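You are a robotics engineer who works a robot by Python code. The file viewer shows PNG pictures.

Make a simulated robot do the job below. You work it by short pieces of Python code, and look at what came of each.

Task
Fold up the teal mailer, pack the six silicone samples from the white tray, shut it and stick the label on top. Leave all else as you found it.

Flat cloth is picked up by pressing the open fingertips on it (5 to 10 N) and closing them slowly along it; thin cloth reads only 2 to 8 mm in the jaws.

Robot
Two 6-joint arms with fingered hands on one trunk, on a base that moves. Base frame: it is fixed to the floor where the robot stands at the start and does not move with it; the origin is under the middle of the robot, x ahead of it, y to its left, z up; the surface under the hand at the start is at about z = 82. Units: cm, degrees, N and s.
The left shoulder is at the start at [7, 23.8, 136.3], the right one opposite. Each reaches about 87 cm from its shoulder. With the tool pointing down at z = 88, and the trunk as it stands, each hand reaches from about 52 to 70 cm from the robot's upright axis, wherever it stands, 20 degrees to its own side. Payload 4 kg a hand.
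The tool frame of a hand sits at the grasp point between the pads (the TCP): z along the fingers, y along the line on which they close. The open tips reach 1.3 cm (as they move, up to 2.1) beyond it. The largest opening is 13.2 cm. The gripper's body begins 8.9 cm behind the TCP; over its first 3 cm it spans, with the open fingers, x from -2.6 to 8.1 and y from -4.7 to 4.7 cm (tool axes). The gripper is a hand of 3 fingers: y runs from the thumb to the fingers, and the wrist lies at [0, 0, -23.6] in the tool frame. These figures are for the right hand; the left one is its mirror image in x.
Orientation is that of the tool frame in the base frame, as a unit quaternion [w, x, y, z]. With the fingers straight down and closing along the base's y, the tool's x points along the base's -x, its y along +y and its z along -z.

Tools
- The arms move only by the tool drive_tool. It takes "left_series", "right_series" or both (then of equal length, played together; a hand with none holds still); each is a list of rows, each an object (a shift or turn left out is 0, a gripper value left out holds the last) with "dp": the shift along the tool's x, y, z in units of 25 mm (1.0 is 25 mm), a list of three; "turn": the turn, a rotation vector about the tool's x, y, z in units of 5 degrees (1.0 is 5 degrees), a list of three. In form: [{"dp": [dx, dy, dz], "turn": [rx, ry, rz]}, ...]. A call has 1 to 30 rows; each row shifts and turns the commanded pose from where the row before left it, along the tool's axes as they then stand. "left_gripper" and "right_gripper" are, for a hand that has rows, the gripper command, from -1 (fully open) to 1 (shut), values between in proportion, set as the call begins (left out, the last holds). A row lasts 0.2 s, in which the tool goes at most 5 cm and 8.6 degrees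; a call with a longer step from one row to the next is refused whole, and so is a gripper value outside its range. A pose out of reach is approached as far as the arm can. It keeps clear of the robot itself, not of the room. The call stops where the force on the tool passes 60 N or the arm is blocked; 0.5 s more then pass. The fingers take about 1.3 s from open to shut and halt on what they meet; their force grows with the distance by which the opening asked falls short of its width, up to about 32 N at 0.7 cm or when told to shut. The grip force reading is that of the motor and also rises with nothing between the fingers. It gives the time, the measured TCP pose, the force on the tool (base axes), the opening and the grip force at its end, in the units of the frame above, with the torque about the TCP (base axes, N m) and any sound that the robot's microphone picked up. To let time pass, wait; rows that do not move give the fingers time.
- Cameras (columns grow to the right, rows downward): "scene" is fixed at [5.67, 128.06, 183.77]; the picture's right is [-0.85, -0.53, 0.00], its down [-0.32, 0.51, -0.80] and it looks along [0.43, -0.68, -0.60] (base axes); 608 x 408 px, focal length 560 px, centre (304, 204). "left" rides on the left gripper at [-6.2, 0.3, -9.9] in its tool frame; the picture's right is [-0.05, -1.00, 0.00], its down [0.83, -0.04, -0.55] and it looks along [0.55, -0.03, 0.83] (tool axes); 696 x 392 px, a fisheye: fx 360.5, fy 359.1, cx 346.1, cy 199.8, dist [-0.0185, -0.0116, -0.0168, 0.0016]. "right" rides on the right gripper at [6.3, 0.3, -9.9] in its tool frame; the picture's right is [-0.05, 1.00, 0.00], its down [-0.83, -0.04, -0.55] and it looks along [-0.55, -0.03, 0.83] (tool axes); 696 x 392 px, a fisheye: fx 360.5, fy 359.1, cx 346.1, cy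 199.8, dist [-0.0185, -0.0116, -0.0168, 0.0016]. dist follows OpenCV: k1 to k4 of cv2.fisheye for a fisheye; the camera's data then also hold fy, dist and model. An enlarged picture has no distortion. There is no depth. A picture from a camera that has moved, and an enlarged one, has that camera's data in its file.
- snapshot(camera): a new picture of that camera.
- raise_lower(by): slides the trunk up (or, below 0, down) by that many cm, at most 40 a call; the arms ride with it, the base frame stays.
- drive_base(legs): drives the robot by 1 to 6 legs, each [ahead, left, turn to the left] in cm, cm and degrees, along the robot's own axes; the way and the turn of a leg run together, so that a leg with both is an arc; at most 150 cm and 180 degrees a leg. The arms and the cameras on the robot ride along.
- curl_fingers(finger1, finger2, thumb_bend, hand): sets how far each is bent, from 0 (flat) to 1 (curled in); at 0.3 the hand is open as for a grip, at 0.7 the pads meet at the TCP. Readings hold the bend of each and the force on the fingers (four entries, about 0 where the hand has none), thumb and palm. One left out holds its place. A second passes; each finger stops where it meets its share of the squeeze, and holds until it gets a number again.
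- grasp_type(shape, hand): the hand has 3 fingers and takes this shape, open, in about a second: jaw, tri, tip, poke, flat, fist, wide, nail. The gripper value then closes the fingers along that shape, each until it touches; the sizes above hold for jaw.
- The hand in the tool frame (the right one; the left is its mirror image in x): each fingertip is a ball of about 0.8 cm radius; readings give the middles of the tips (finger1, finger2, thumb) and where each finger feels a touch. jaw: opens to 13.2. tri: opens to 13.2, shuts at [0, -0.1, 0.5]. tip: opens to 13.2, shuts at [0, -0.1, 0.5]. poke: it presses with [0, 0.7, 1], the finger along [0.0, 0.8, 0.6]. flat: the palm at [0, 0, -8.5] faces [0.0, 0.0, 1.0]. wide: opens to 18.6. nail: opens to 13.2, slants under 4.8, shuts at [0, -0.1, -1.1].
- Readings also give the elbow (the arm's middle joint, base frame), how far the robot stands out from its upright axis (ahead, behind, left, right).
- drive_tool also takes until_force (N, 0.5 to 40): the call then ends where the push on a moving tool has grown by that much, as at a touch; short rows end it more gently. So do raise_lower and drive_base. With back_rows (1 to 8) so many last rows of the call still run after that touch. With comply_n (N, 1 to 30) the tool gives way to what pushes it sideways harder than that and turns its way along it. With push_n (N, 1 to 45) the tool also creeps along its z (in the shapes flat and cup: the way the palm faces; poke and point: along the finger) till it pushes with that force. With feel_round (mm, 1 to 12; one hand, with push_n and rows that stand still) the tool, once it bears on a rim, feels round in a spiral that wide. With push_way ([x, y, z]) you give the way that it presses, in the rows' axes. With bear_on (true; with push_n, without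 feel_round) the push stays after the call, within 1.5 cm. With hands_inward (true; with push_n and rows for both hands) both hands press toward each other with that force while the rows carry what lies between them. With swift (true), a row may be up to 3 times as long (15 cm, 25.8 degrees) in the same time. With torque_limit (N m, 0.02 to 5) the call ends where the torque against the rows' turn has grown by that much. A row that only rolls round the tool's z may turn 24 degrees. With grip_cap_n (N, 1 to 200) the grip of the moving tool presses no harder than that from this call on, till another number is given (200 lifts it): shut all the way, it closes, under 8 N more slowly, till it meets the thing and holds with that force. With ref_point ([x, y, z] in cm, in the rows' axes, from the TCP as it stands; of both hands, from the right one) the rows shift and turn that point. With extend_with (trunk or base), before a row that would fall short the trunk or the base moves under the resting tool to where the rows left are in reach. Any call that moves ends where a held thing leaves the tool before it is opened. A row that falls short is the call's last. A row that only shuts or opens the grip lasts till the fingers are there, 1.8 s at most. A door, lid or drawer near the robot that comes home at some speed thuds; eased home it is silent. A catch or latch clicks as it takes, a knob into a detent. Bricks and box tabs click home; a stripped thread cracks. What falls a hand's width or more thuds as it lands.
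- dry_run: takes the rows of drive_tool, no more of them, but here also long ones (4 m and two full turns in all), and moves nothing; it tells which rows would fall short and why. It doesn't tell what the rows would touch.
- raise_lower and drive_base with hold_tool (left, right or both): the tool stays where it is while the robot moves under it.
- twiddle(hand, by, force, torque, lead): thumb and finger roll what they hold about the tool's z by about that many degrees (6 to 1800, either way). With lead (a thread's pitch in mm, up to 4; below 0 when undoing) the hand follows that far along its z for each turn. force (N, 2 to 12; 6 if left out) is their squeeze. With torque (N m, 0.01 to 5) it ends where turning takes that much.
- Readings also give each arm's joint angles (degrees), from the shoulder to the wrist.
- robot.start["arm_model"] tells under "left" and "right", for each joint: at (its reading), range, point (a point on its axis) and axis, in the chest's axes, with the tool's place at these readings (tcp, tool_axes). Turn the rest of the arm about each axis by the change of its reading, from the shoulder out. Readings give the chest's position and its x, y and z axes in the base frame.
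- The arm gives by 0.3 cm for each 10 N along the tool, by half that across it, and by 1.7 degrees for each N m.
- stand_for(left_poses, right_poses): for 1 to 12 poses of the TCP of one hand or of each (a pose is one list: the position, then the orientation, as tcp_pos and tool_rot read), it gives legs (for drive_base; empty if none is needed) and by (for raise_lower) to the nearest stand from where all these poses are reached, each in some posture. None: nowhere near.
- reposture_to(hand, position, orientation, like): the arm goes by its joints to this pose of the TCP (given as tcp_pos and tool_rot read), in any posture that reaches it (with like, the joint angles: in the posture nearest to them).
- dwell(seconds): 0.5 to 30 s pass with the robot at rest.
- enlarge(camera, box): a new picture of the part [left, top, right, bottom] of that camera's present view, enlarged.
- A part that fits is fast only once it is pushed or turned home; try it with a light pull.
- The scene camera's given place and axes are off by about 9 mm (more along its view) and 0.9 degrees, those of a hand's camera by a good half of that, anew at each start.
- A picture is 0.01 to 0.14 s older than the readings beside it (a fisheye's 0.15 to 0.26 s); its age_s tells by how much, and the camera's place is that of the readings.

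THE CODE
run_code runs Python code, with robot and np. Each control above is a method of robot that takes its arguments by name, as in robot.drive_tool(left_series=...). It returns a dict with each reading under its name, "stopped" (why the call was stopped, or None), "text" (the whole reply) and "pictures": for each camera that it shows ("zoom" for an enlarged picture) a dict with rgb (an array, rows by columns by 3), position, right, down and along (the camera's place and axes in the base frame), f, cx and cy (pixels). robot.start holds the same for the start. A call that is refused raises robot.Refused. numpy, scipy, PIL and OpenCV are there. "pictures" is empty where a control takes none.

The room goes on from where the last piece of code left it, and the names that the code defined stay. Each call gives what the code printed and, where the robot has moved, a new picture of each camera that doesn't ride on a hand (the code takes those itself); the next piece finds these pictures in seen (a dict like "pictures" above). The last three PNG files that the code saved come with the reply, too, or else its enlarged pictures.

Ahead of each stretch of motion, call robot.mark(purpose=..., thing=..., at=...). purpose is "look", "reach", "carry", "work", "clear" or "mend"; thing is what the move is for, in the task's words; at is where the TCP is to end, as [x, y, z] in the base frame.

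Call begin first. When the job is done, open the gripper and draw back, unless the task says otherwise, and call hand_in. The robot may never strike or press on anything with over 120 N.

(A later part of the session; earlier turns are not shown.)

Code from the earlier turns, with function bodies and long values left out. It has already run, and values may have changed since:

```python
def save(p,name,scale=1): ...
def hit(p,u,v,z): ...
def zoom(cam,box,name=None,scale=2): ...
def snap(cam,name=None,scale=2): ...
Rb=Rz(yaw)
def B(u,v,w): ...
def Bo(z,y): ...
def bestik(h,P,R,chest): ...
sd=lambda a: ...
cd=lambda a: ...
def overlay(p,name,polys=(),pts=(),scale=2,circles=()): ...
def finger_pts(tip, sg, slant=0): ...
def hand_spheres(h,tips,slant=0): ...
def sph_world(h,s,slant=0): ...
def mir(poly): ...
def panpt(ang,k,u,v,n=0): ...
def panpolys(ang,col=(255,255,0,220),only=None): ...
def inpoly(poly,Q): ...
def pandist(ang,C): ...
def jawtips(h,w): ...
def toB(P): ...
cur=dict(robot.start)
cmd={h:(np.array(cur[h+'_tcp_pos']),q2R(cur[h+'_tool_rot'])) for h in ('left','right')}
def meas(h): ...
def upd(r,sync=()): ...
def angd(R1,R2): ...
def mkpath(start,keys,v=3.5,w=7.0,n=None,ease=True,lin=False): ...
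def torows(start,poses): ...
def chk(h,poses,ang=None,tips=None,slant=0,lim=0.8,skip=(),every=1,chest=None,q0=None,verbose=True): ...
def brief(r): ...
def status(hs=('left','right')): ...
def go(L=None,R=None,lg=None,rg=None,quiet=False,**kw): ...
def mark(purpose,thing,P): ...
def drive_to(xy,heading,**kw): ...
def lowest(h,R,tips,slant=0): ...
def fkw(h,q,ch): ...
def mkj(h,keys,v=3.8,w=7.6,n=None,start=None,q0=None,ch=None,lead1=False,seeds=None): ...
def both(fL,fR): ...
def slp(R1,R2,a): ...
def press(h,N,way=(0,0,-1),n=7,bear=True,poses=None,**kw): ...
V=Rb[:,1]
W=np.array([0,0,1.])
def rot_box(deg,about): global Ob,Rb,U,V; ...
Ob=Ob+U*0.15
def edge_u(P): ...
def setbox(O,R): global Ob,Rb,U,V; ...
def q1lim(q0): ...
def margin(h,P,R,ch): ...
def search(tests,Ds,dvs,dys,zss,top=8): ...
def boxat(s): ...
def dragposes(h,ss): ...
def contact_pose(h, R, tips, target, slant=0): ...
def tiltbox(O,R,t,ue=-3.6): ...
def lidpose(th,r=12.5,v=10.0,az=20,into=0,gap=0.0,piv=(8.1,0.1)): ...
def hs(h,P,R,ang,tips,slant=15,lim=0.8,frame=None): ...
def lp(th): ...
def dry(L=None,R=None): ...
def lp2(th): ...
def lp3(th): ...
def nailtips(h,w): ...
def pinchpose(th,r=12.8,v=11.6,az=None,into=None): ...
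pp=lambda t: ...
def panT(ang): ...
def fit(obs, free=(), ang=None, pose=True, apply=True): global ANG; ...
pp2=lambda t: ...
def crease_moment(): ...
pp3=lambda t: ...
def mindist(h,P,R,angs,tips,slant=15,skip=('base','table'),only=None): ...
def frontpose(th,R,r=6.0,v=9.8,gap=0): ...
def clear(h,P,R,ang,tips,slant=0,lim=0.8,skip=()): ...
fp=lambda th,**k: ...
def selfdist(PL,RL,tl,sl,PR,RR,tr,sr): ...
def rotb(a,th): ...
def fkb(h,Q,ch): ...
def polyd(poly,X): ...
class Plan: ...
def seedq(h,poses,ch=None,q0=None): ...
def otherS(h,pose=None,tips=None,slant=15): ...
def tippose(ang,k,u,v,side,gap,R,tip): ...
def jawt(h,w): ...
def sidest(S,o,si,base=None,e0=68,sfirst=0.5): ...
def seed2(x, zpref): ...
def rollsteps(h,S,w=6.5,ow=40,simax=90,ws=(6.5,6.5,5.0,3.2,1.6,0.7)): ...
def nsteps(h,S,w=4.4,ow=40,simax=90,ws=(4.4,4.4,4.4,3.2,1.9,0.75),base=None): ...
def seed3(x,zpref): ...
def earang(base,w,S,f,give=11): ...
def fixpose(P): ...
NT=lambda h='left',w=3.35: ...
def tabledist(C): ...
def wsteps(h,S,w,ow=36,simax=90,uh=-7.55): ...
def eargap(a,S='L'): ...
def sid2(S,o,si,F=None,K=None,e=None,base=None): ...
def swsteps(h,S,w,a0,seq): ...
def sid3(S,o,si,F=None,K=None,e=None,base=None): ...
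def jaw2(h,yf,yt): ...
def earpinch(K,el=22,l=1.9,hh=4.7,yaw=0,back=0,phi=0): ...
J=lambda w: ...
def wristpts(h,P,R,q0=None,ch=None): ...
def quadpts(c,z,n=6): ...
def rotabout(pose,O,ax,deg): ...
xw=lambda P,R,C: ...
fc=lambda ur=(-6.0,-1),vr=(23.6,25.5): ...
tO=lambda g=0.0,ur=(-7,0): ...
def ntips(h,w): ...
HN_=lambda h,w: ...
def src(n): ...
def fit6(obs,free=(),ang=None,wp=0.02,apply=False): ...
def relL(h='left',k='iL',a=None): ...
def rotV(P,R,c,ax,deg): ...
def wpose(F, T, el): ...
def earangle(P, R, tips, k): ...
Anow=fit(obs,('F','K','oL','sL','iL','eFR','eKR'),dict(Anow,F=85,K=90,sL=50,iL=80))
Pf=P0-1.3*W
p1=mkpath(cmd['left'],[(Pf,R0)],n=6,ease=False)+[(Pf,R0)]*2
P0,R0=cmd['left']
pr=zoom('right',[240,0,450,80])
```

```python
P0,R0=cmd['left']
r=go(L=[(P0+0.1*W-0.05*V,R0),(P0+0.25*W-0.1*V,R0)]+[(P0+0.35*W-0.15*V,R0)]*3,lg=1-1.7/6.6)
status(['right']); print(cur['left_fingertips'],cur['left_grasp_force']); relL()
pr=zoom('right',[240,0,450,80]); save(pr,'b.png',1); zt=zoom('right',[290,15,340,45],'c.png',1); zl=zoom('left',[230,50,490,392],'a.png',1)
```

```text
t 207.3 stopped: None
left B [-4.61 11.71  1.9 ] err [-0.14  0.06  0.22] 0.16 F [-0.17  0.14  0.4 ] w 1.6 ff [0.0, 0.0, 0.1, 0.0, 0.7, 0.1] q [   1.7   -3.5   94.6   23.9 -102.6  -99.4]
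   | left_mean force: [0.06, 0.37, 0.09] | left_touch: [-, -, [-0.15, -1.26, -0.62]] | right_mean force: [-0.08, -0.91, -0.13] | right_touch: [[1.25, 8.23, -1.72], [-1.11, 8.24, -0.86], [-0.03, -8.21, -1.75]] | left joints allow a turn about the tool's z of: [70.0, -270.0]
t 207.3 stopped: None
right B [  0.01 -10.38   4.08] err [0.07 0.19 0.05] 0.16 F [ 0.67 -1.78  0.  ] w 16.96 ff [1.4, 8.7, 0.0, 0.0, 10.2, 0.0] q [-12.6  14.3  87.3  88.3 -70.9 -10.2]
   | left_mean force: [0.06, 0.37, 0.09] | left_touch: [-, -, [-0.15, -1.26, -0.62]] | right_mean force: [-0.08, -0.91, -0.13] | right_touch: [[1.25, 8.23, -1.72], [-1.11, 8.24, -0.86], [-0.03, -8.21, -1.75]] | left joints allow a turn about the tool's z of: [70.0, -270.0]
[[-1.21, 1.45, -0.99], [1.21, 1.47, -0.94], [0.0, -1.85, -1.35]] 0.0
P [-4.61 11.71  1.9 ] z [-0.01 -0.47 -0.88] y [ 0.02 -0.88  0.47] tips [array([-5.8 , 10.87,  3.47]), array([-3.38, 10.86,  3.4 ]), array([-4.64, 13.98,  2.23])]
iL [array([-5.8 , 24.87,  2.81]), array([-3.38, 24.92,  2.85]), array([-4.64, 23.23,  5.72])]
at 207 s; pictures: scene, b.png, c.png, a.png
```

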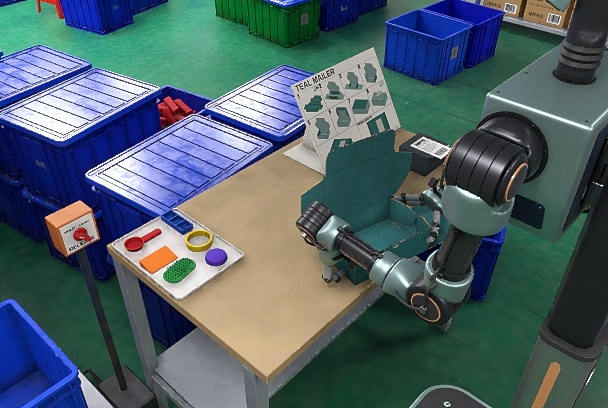

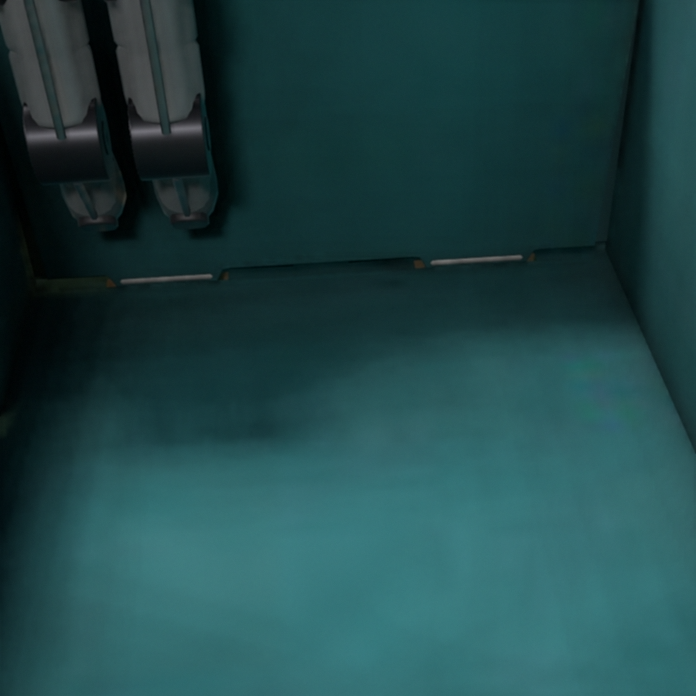

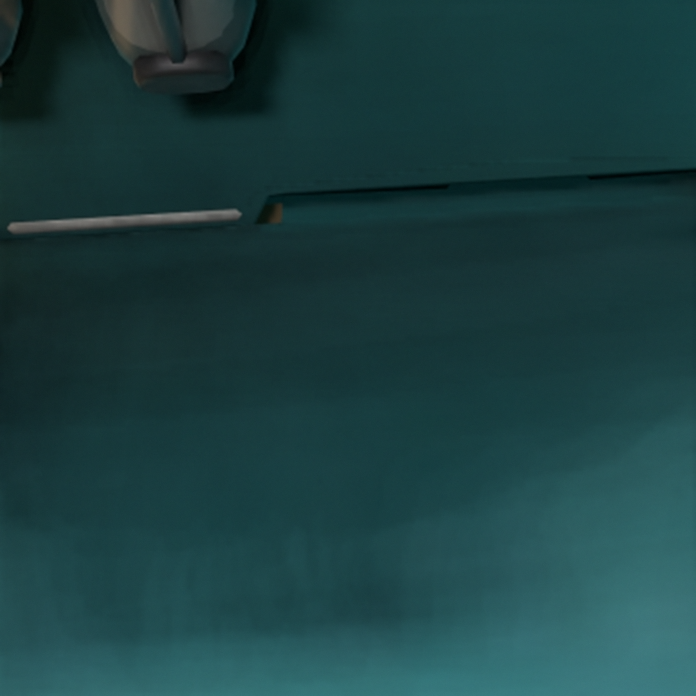

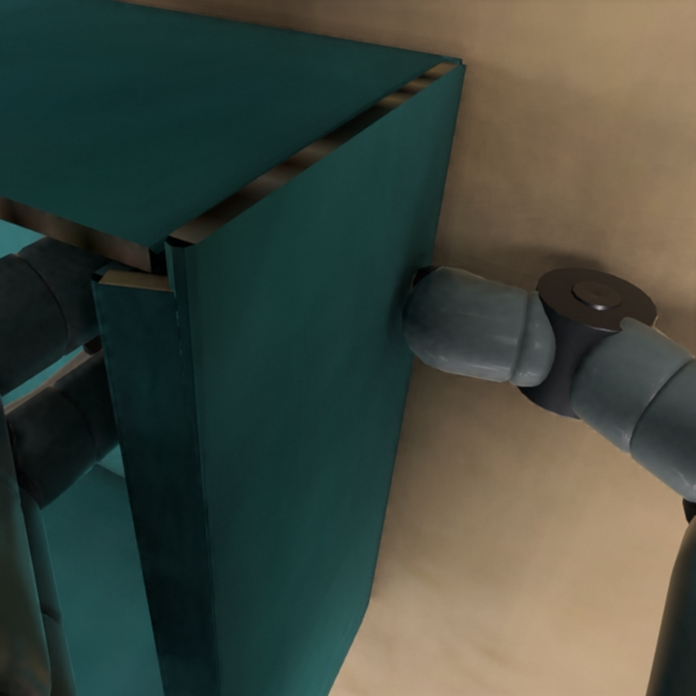

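```python
z1=zoom('scene',[290,150,490,310],'a.png',2); prf=snap('right')
obs=[(zl,158,258,1,'F',-15.5,12.25,0),(zl,178,238,1,'oL',-8.2,20.05,0),(zl,453,63,1,'oL',-8.2,12.55,0),(zl,100,277,1,'iL',-7.85,20.6,0),(zl,369,600,1,'oL',8.2,12.55,-0.1),
(pr,166,279,1,'base',-4.25,11.85,0.15),(pr,477,260,1,'base',4.25,11.85,0.15),(pr,606,246,1,'base',8.0,12.0,0.1),(prf,169,336,2,'F',-15.5,-12.25,0),(prf,1240,275,2,'K',15.65,-12.25,0)]
a_,fr_=fit6(obs,('oL','sL'),dict(Anow,F=90.7,K=90.7,oL=90,sL=70,iL=110),wp=0.05)
O_,R_=Ob.copy(),Rb.copy(); setbox(*fr_)
a_['iL']=180-a_['sL']-(a_['oL']-90)
overlay(zl,'b.png',panpolys(a_),scale=2); overlay(prf,'c.png',panpolys(a_)); overlay(z1,'a.png',panpolys(a_))
tp=[panpt(a_,'sL',-4,v,-0.1) for v in (20.05,20.6)]
setbox(O_,R_); print([toB(t).round(2) for t in tp])
```

```text
dpose [-0.22  0.45 -0.03 -0.05  0.84  0.93] {'oL': 89.7, 'sL': 83.5} res [0.07 0.2  0.08 0.   0.3  0.11 0.2  0.23 0.16 0.1 ]
[array([-4.31, 12.91,  8.01]), array([-4.3 , 12.36,  8.08])]
at 207 s; pictures: b.png, c.png, a.png
```

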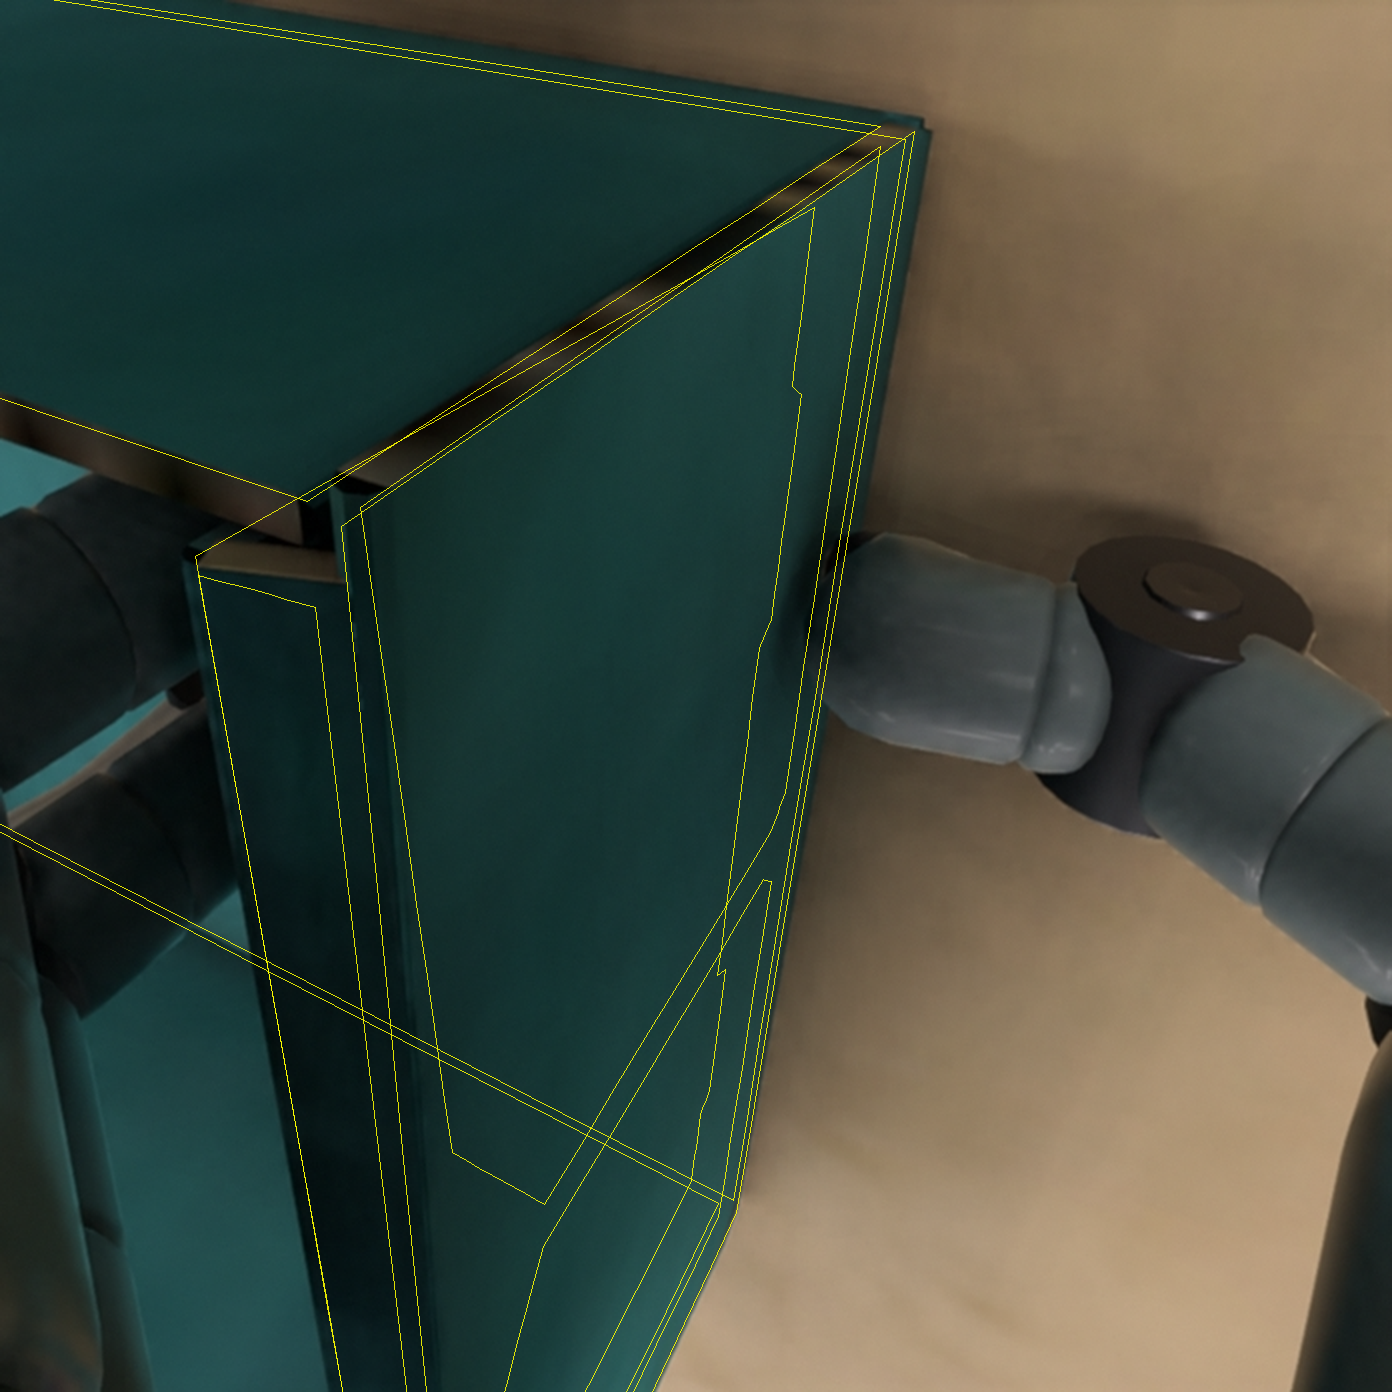

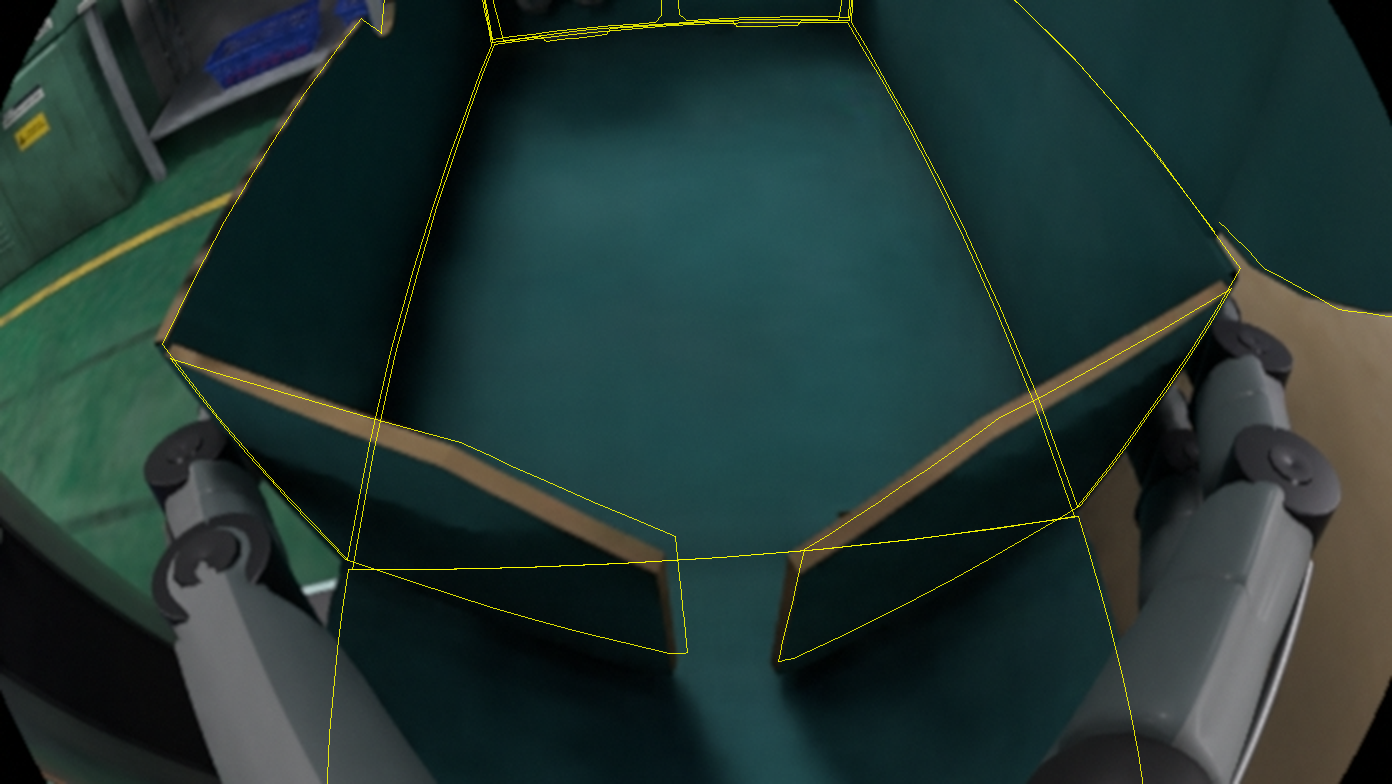

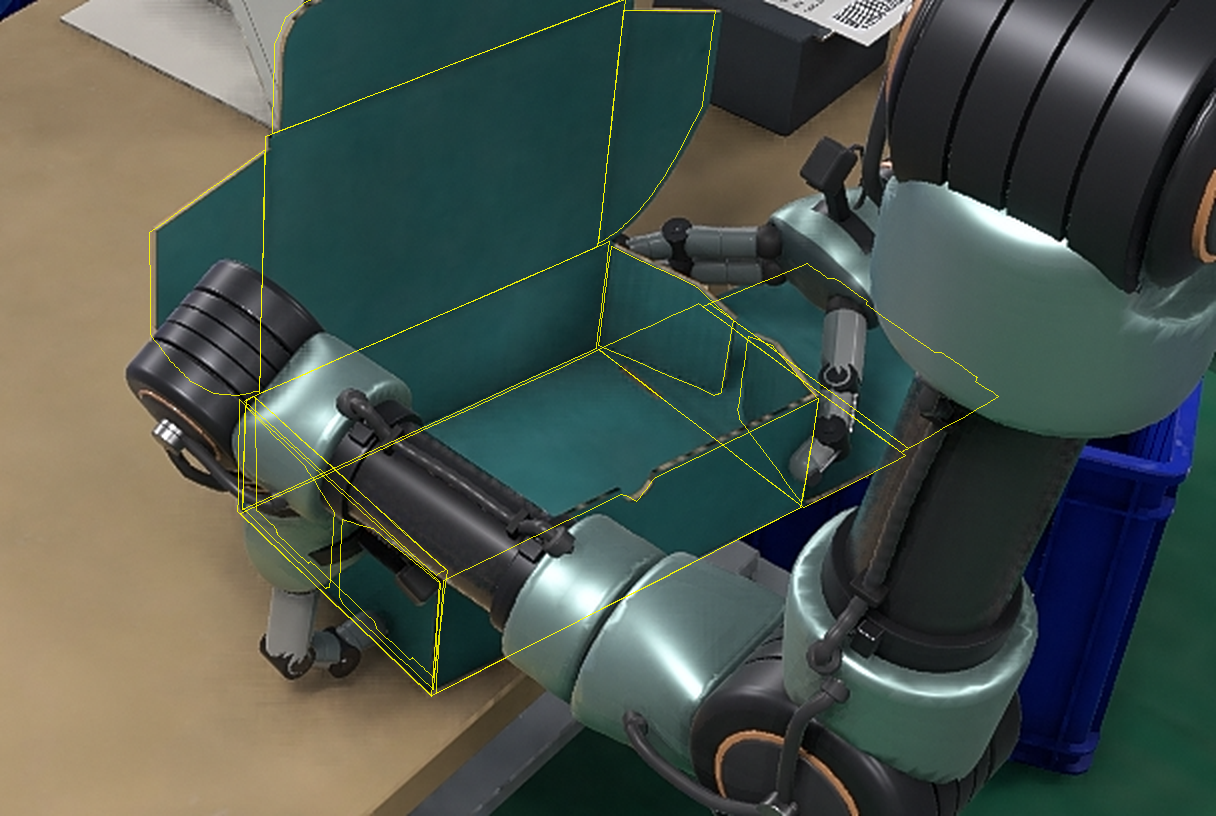

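```python
cmd['left']=P0,R0=cmd['left']
Rt=Bo((0.10,-0.45,-0.89),(0.03,-0.89,0.46)); TL=np.array(cur['left_fingertips'])
fm=(TL[0]+TL[1])/2
def atf(u,v,w,R): return (B(u,v,w)-R@fm,R)
print(toB(P0+R0@fm))
keys=[atf(-4.4,11.05,4.6,R0),atf(-3.9,11.1,8.2,Rt),atf(-3.6,11.5,9.55,Rt),atf(-3.4,12.55,9.75,Rt),atf(-3.4,12.68,9.3,Rt)]
p1=mkpath(cmd['left'],keys,v=1.5,w=4)
O_,R_=Ob.copy(),Rb.copy(); setbox(*fr_)
for P,R in p1: print(toB(P+R@fm).round(2),clear('left',P,R,a_,TL,70,0.6,skip=('eFL','eKL')))
setbox(O_,R_)
chk('left',p1,every=3)
```

```text
[-4.45 10.81  3.21]
[-4.11 10.56  3.85] {'oL': ('thtip', 0.21), 'iL': ('f1tip', 0.36)}
[-4.03 10.67  5.11] {'oL': ('thtip', 0.32), 'iL': ('f1tip', 0.26)}
[-3.86 10.66  6.59] {'oL': ('thtip', 0.3), 'iL': ('f2tip', 0.27)}
[-3.65 10.69  8.05] {'oL': ('thtip', 0.33), 'sL': ('f2tip', 0.34), 'iL': ('f2tip', 0.24)}
[-3.36 11.06  9.51] {}
[-3.13 12.11  9.75] {}
[-3.11 12.27  9.3 ] {'oL': ('f1tip', 0.55), 'sL': ('f1tip', 0.36), 'iL': ('f1tip', 0.49)}
l 0 [-4.5 11.8  2.3] q [   3.   -3.   94.   24. -103.  -99.]   {}
l 3 [-3.9 12.   6.5] q [   0.   -3.  105.   25. -105.  -95.]   {}
l 6 [-3.3 13.5  7.8] q [   2.   -0.  105.   28. -106.  -93.]   {}
left min margin 8.2
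at 207 s; pictures: none, as the robot has not moved
```

```python
mark('reach','teal mailer',p1[-1][0])
r=go(L=p1)
if not r['stopped']:
    mark('work','teal mailer',p1[-1][0]-0.6*W)
    r=press('left',18,n=6,bear=False)
    status(['right']); relL()
pr=zoom('right',[240,0,450,80]); save(pr,'b.png',1); zt=zoom('right',[290,15,340,45],'c.png',1); pl=snap('left','a.png')
```

```text
t 209.0 stopped: None
left B [-3.5  13.58  7.9 ] err [-0.15  0.04  0.12] 0.22 F [ 0.19  0.3  -0.3 ] w 1.75 ff [0.0, 0.0, 0.1, 0.0, 0.0, 0.0] q [   1.6   -0.3  106.    28.5 -106.7  -93. ]
   | right_touch: [[1.17, 8.19, -1.74], [-1.15, 8.17, -0.91], [0.01, -8.24, -1.64]] | left joints allow a turn about the tool's z of: [80.0, -260.0]
t 210.8 stopped: None
left B [-3.54 13.63  7.03] err [-0.2   0.08 -0.75] 0.43 F [-2.27  0.21 20.6 ] w 1.8 ff [19.6, 0.0, 0.0, 0.0, 0.0, 0.0] q [   1.4    0.1  104.3   29.  -104.7  -93.7]
   | left_mean force: [-1.44, 0.76, 12.87] | left_touch: [[-1.63, 1.18, -0.46], -, -] | right_mean force: [0.99, 0.02, -0.12] | right_touch: [[1.18, 8.23, -1.74], [-1.14, 8.16, -0.87], [0.01, -8.16, -1.69]] | left joints allow a turn about the tool's z of: [70.0, -260.0]
t 210.8 stopped: None
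right B [ -0.06 -10.45   4.09] err [-0.01  0.12  0.06] 0.72 F [0.4  0.83 0.3 ] w 16.95 ff [1.6, 8.5, 0.1, 0.0, 9.5, 0.0] q [-12.5  14.2  87.1  88.2 -70.8 -10.8]
   | left_mean force: [-1.44, 0.76, 12.87] | left_touch: [[-1.63, 1.18, -0.46], -, -] | right_mean force: [0.99, 0.02, -0.12] | right_touch: [[1.18, 8.23, -1.74], [-1.14, 8.16, -0.87], [0.01, -8.16, -1.69]] | left joints allow a turn about the tool's z of: [70.0, -260.0]
P [-3.54 13.63  7.03] z [ 0.1  -0.46 -0.88] y [ 0.03 -0.89  0.46] tips [array([-4.86, 12.53,  8.87]), array([-2.42, 12.69,  8.86]), array([-3.73, 15.63,  7.25])]
iL [array([-4.86, 20.19, -0.36]), array([-2.42, 20.07, -0.25]), array([-3.73, 18.79,  2.85])]
at 211 s; pictures: scene, b.png, c.png, a.png
```

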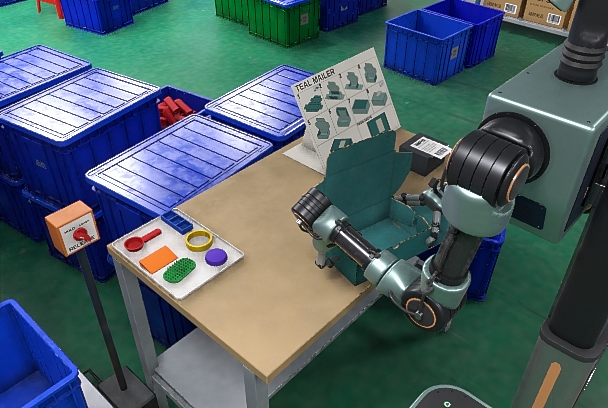

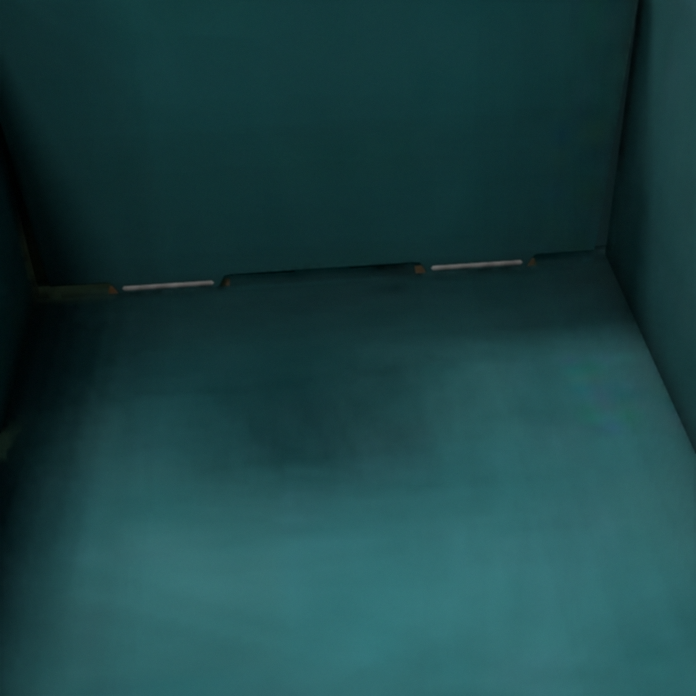

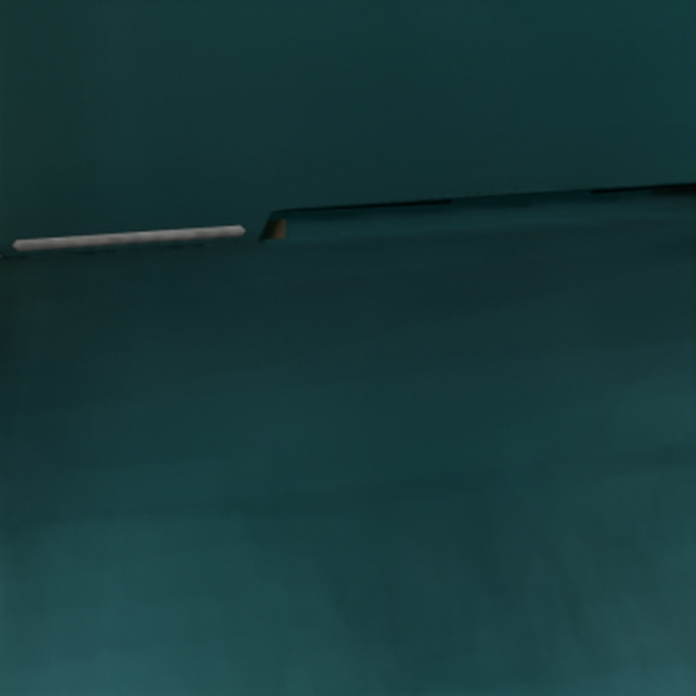

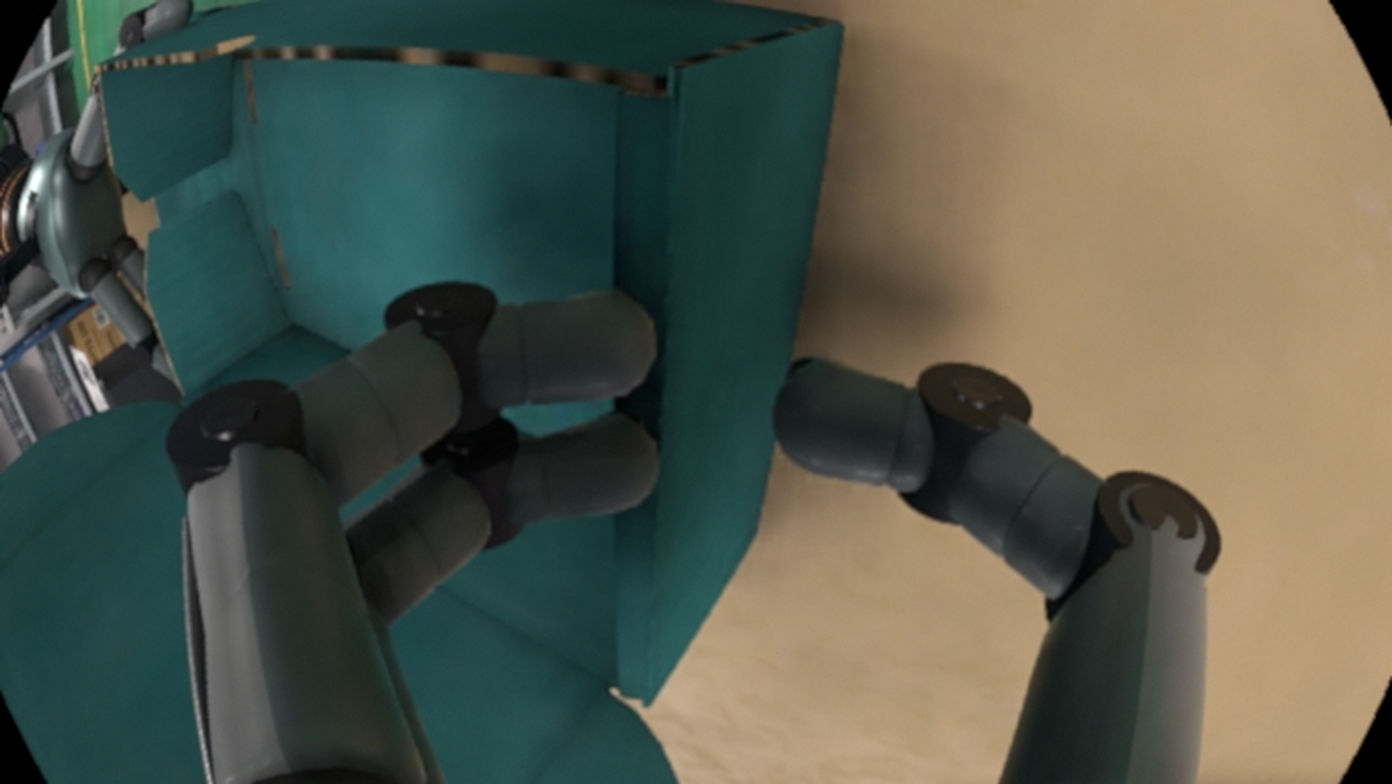

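```python
print([k for k in cur if 'sound' in k or 'hear' in k or 'mic' in k])
P0,R0=cmd['left']
print(toB(P0+R0@np.array(cur['left_touch'][0])))
p1=[(P0+0.7*W,R0),(P0+0.95*W-0.2*V,R0),(P0+0.85*W-0.45*V,R0)]
mark('work','teal mailer',P0-0.45*V-0.2*W)
r=go(L=p1,quiet=True); cmd['left']=meas('left')
r=press('left',20,n=6,bear=False)
status(['right']); relL(); P0,R0=meas('left')
print([toB(P0+R0@np.array(t)).round(2) for t in cur['left_touch'] if t is not None and len(t)==3])
pr=zoom('right',[240,0,450,80]); save(pr,'b.png',1); zt=zoom('right',[290,15,340,45],'c.png',1); pl=zoom('left',[240,0,440,360],'a.png',2)
```

```text
[]
[-5.18 12.68  7.86]
t 213.6 stopped: None
left B [-3.44 13.57  7.11] err [ 0.19  0.38 -0.26] 0.36 F [-0.2   7.44 22.  ] w 1.73 ff [18.7, 4.6, 0.0, 0.0, 0.1, 0.0] q [   1.3   -0.4  104.4   28.5 -104.8  -94.1]
   | left_mean force: [2.72, 5.06, 16.86] | left_touch: [[-1.57, 1.07, -0.46], [0.67, 1.16, -0.3], -] | right_mean force: [-0.51, -3.07, 0.1] | right_touch: [[1.19, 8.12, -1.75], [-1.03, 8.25, -0.93], [-0.03, -8.15, -1.69]] | left joints allow a turn about the tool's z of: [70.0, -260.0]
t 213.6 stopped: None
right B [ -0.08 -10.53   4.06] err [-0.02  0.05  0.03] 0.72 F [ 0.6  -3.12  0.2 ] w 16.7 ff [2.0, 8.4, 0.1, 0.0, 9.9, 0.0] q [-12.4  14.4  86.8  88.4 -71.1 -10.9]
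   | left_mean force: [2.72, 5.06, 16.86] | left_touch: [[-1.57, 1.07, -0.46], [0.67, 1.16, -0.3], -] | right_mean force: [-0.51, -3.07, 0.1] | right_touch: [[1.19, 8.12, -1.75], [-1.03, 8.25, -0.93], [-0.03, -8.15, -1.69]] | left joints allow a turn about the tool's z of: [70.0, -260.0]
P [-3.44 13.57  7.11] z [ 0.1  -0.46 -0.88] y [ 0.02 -0.89  0.46] tips [array([-4.74, 12.54,  8.81]), array([-2.3 , 12.62,  8.94]), array([-3.62, 15.57,  7.33])]
iL [array([-4.74, 20.21, -0.3 ]), array([-2.3 , 20.07, -0.36]), array([-3.62, 18.79,  2.75])]
[array([-5.03, 12.72,  7.88]), array([-2.78, 12.72,  7.96])]
at 214 s; pictures: scene, b.png, c.png, a.png
```

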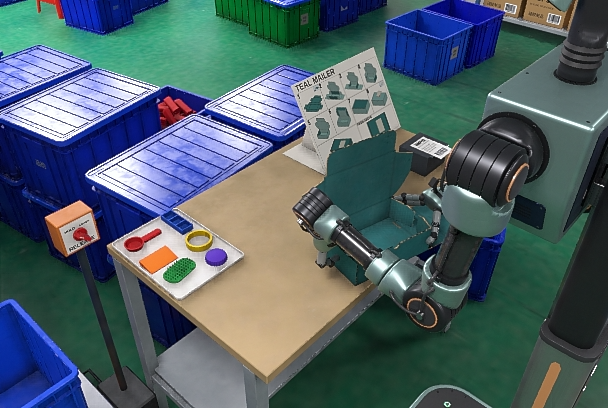

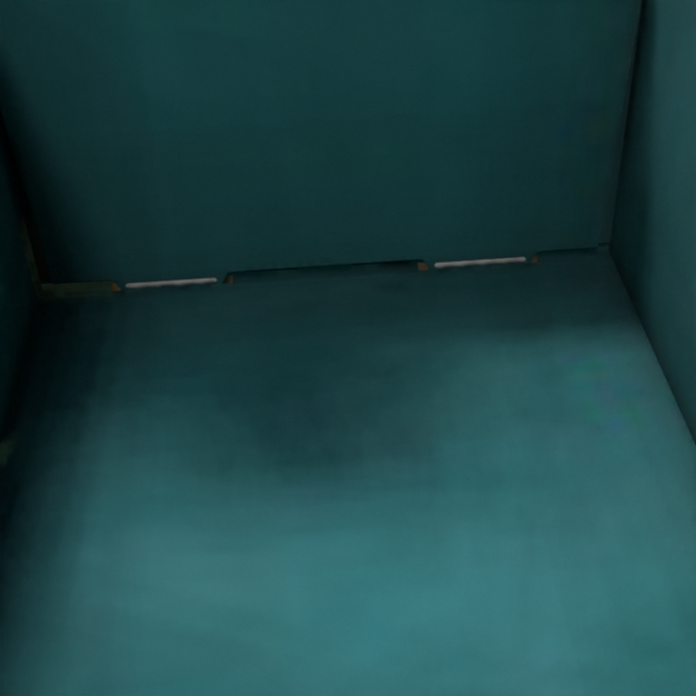

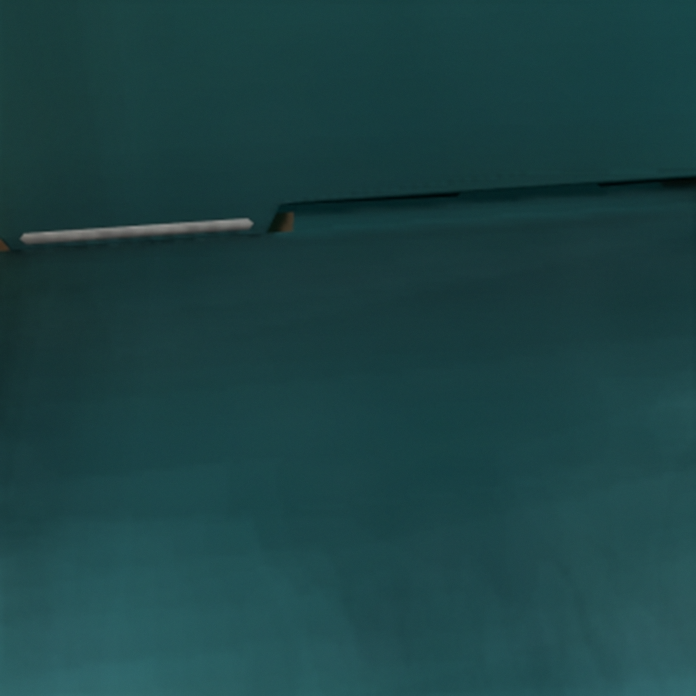

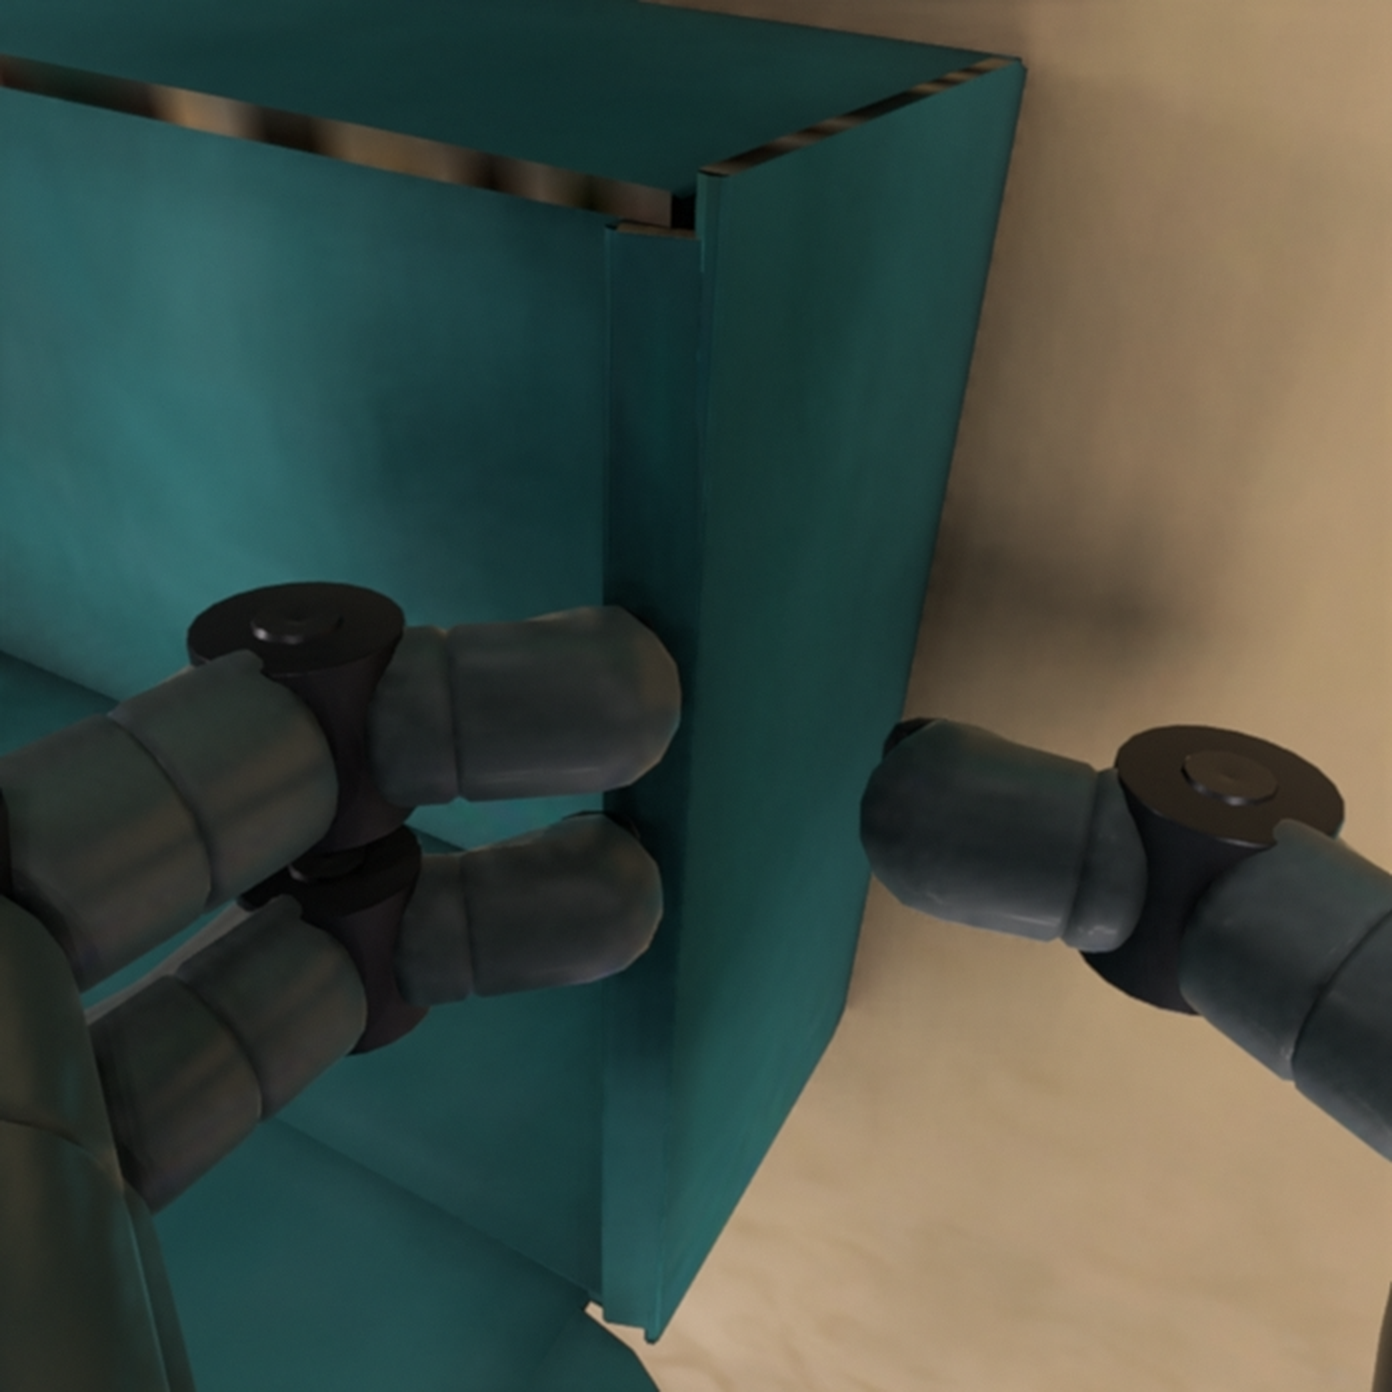

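```python
P0,R0=meas('left')
T_=[P0+R0@np.array(t) for t in cur['left_touch'][:2]]; C_=[P0+R0@np.array(t) for t in cur['left_fingertips']]
overlay(pl,'a.png',pts=[(T_[0],'t1'),(T_[1],'t2'),(C_[0],'c1'),(C_[1],'c2'),(C_[2],'cth')])
# strip edges on the plane of the touches
for nm,u,v in (('in',605,560),('out',697,560),('wall out',712,560),('in b',603,1100),('out b',668,1100)):
    print(nm,toB(hit(pl,u/2,v/2,T_[0][2])).round(2))
zt2=zoom('right',[300,10,330,40],'c.png',2)
print(cur['text'])
```

```text
in [-5.5  12.18  7.88]
out [-5.78 13.06  7.88]
wall out [-5.83 13.19  7.88]
in b [ 2.07 12.26  7.88]
out b [ 1.43 13.16  7.88]
time: 213.6
left_tcp_pos: [53.81, 35.62, 89.11]
left_tool_rot: [0.241, 0.954, -0.176, -0.001]
left_wrist_force: [2.8, 6.9, 22.0]
left_mean force: [2.72, 5.06, 16.86]
left_torque: [-0.14, 0.3, -0.16]
left_gripper_width: 1.73
left_grasp_force: 0.0
left_shape: nail
left_bend: [0.71, 0.7, 0.55]
left_finger forces: [18.7, 4.6, 0.0, 0.0, 0.1, 0.0]
left_fingertips: [[-1.22, 1.66, -1.17], [1.22, 1.71, -1.07], [-0.03, -1.68, -1.13]]
left_touch: [[-1.57, 1.07, -0.46], [0.67, 1.16, -0.3], -]
left_joint angles: [1.3, -0.4, 0.0, 104.4, 28.5, -104.8, -94.1]
left_elbow: [25.17, 51.09, 104.38]
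right_tcp_pos: [47.24, 12.2, 86.06]
right_tool_rot: [-0.307, 0.686, 0.446, 0.486]
right_wrist_force: [-0.7, -3.1, 0.2]
right_mean force: [-0.51, -3.07, 0.1]
right_torque: [-0.09, -0.31, 0.11]
right_gripper_width: 16.7
right_grasp_force: 12.1
right_shape: wide
right_bend: [0.13, 0.16, 0.03]
right_finger forces: [2.0, 8.4, 0.1, 0.0, 9.9, 0.0]
right_fingertips: [[1.14, 9.18, -0.74], [-1.23, 8.91, -0.47], [0.01, -9.18, -0.55]]
right_touch: [[1.19, 8.12, -1.75], [-1.03, 8.25, -0.93], [-0.03, -8.15, -1.69]]
right_joint angles: [-12.4, 14.4, 0.0, 86.8, 88.4, -71.1, -10.9]
right_elbow: [8.87, -2.29, 105.43]
left joints allow a turn about the tool's z of: [70.0, -260.0]
trunk travel left (down, up): [-80.8, 13.2]
robot x, y, heading: [10.69, 30.0, -9.3]
stands out: [48.9, 25.3, 29.3, 38.5]
chest position: [10.61, 29.79, 136.2]
chest axes: [[0.9873, -0.1591, 0.0], [0.1591, 0.9873, 0.0001], [-0.0001, -0.0001, 1.0]]
at 214 s; pictures: a.png, c.png
```

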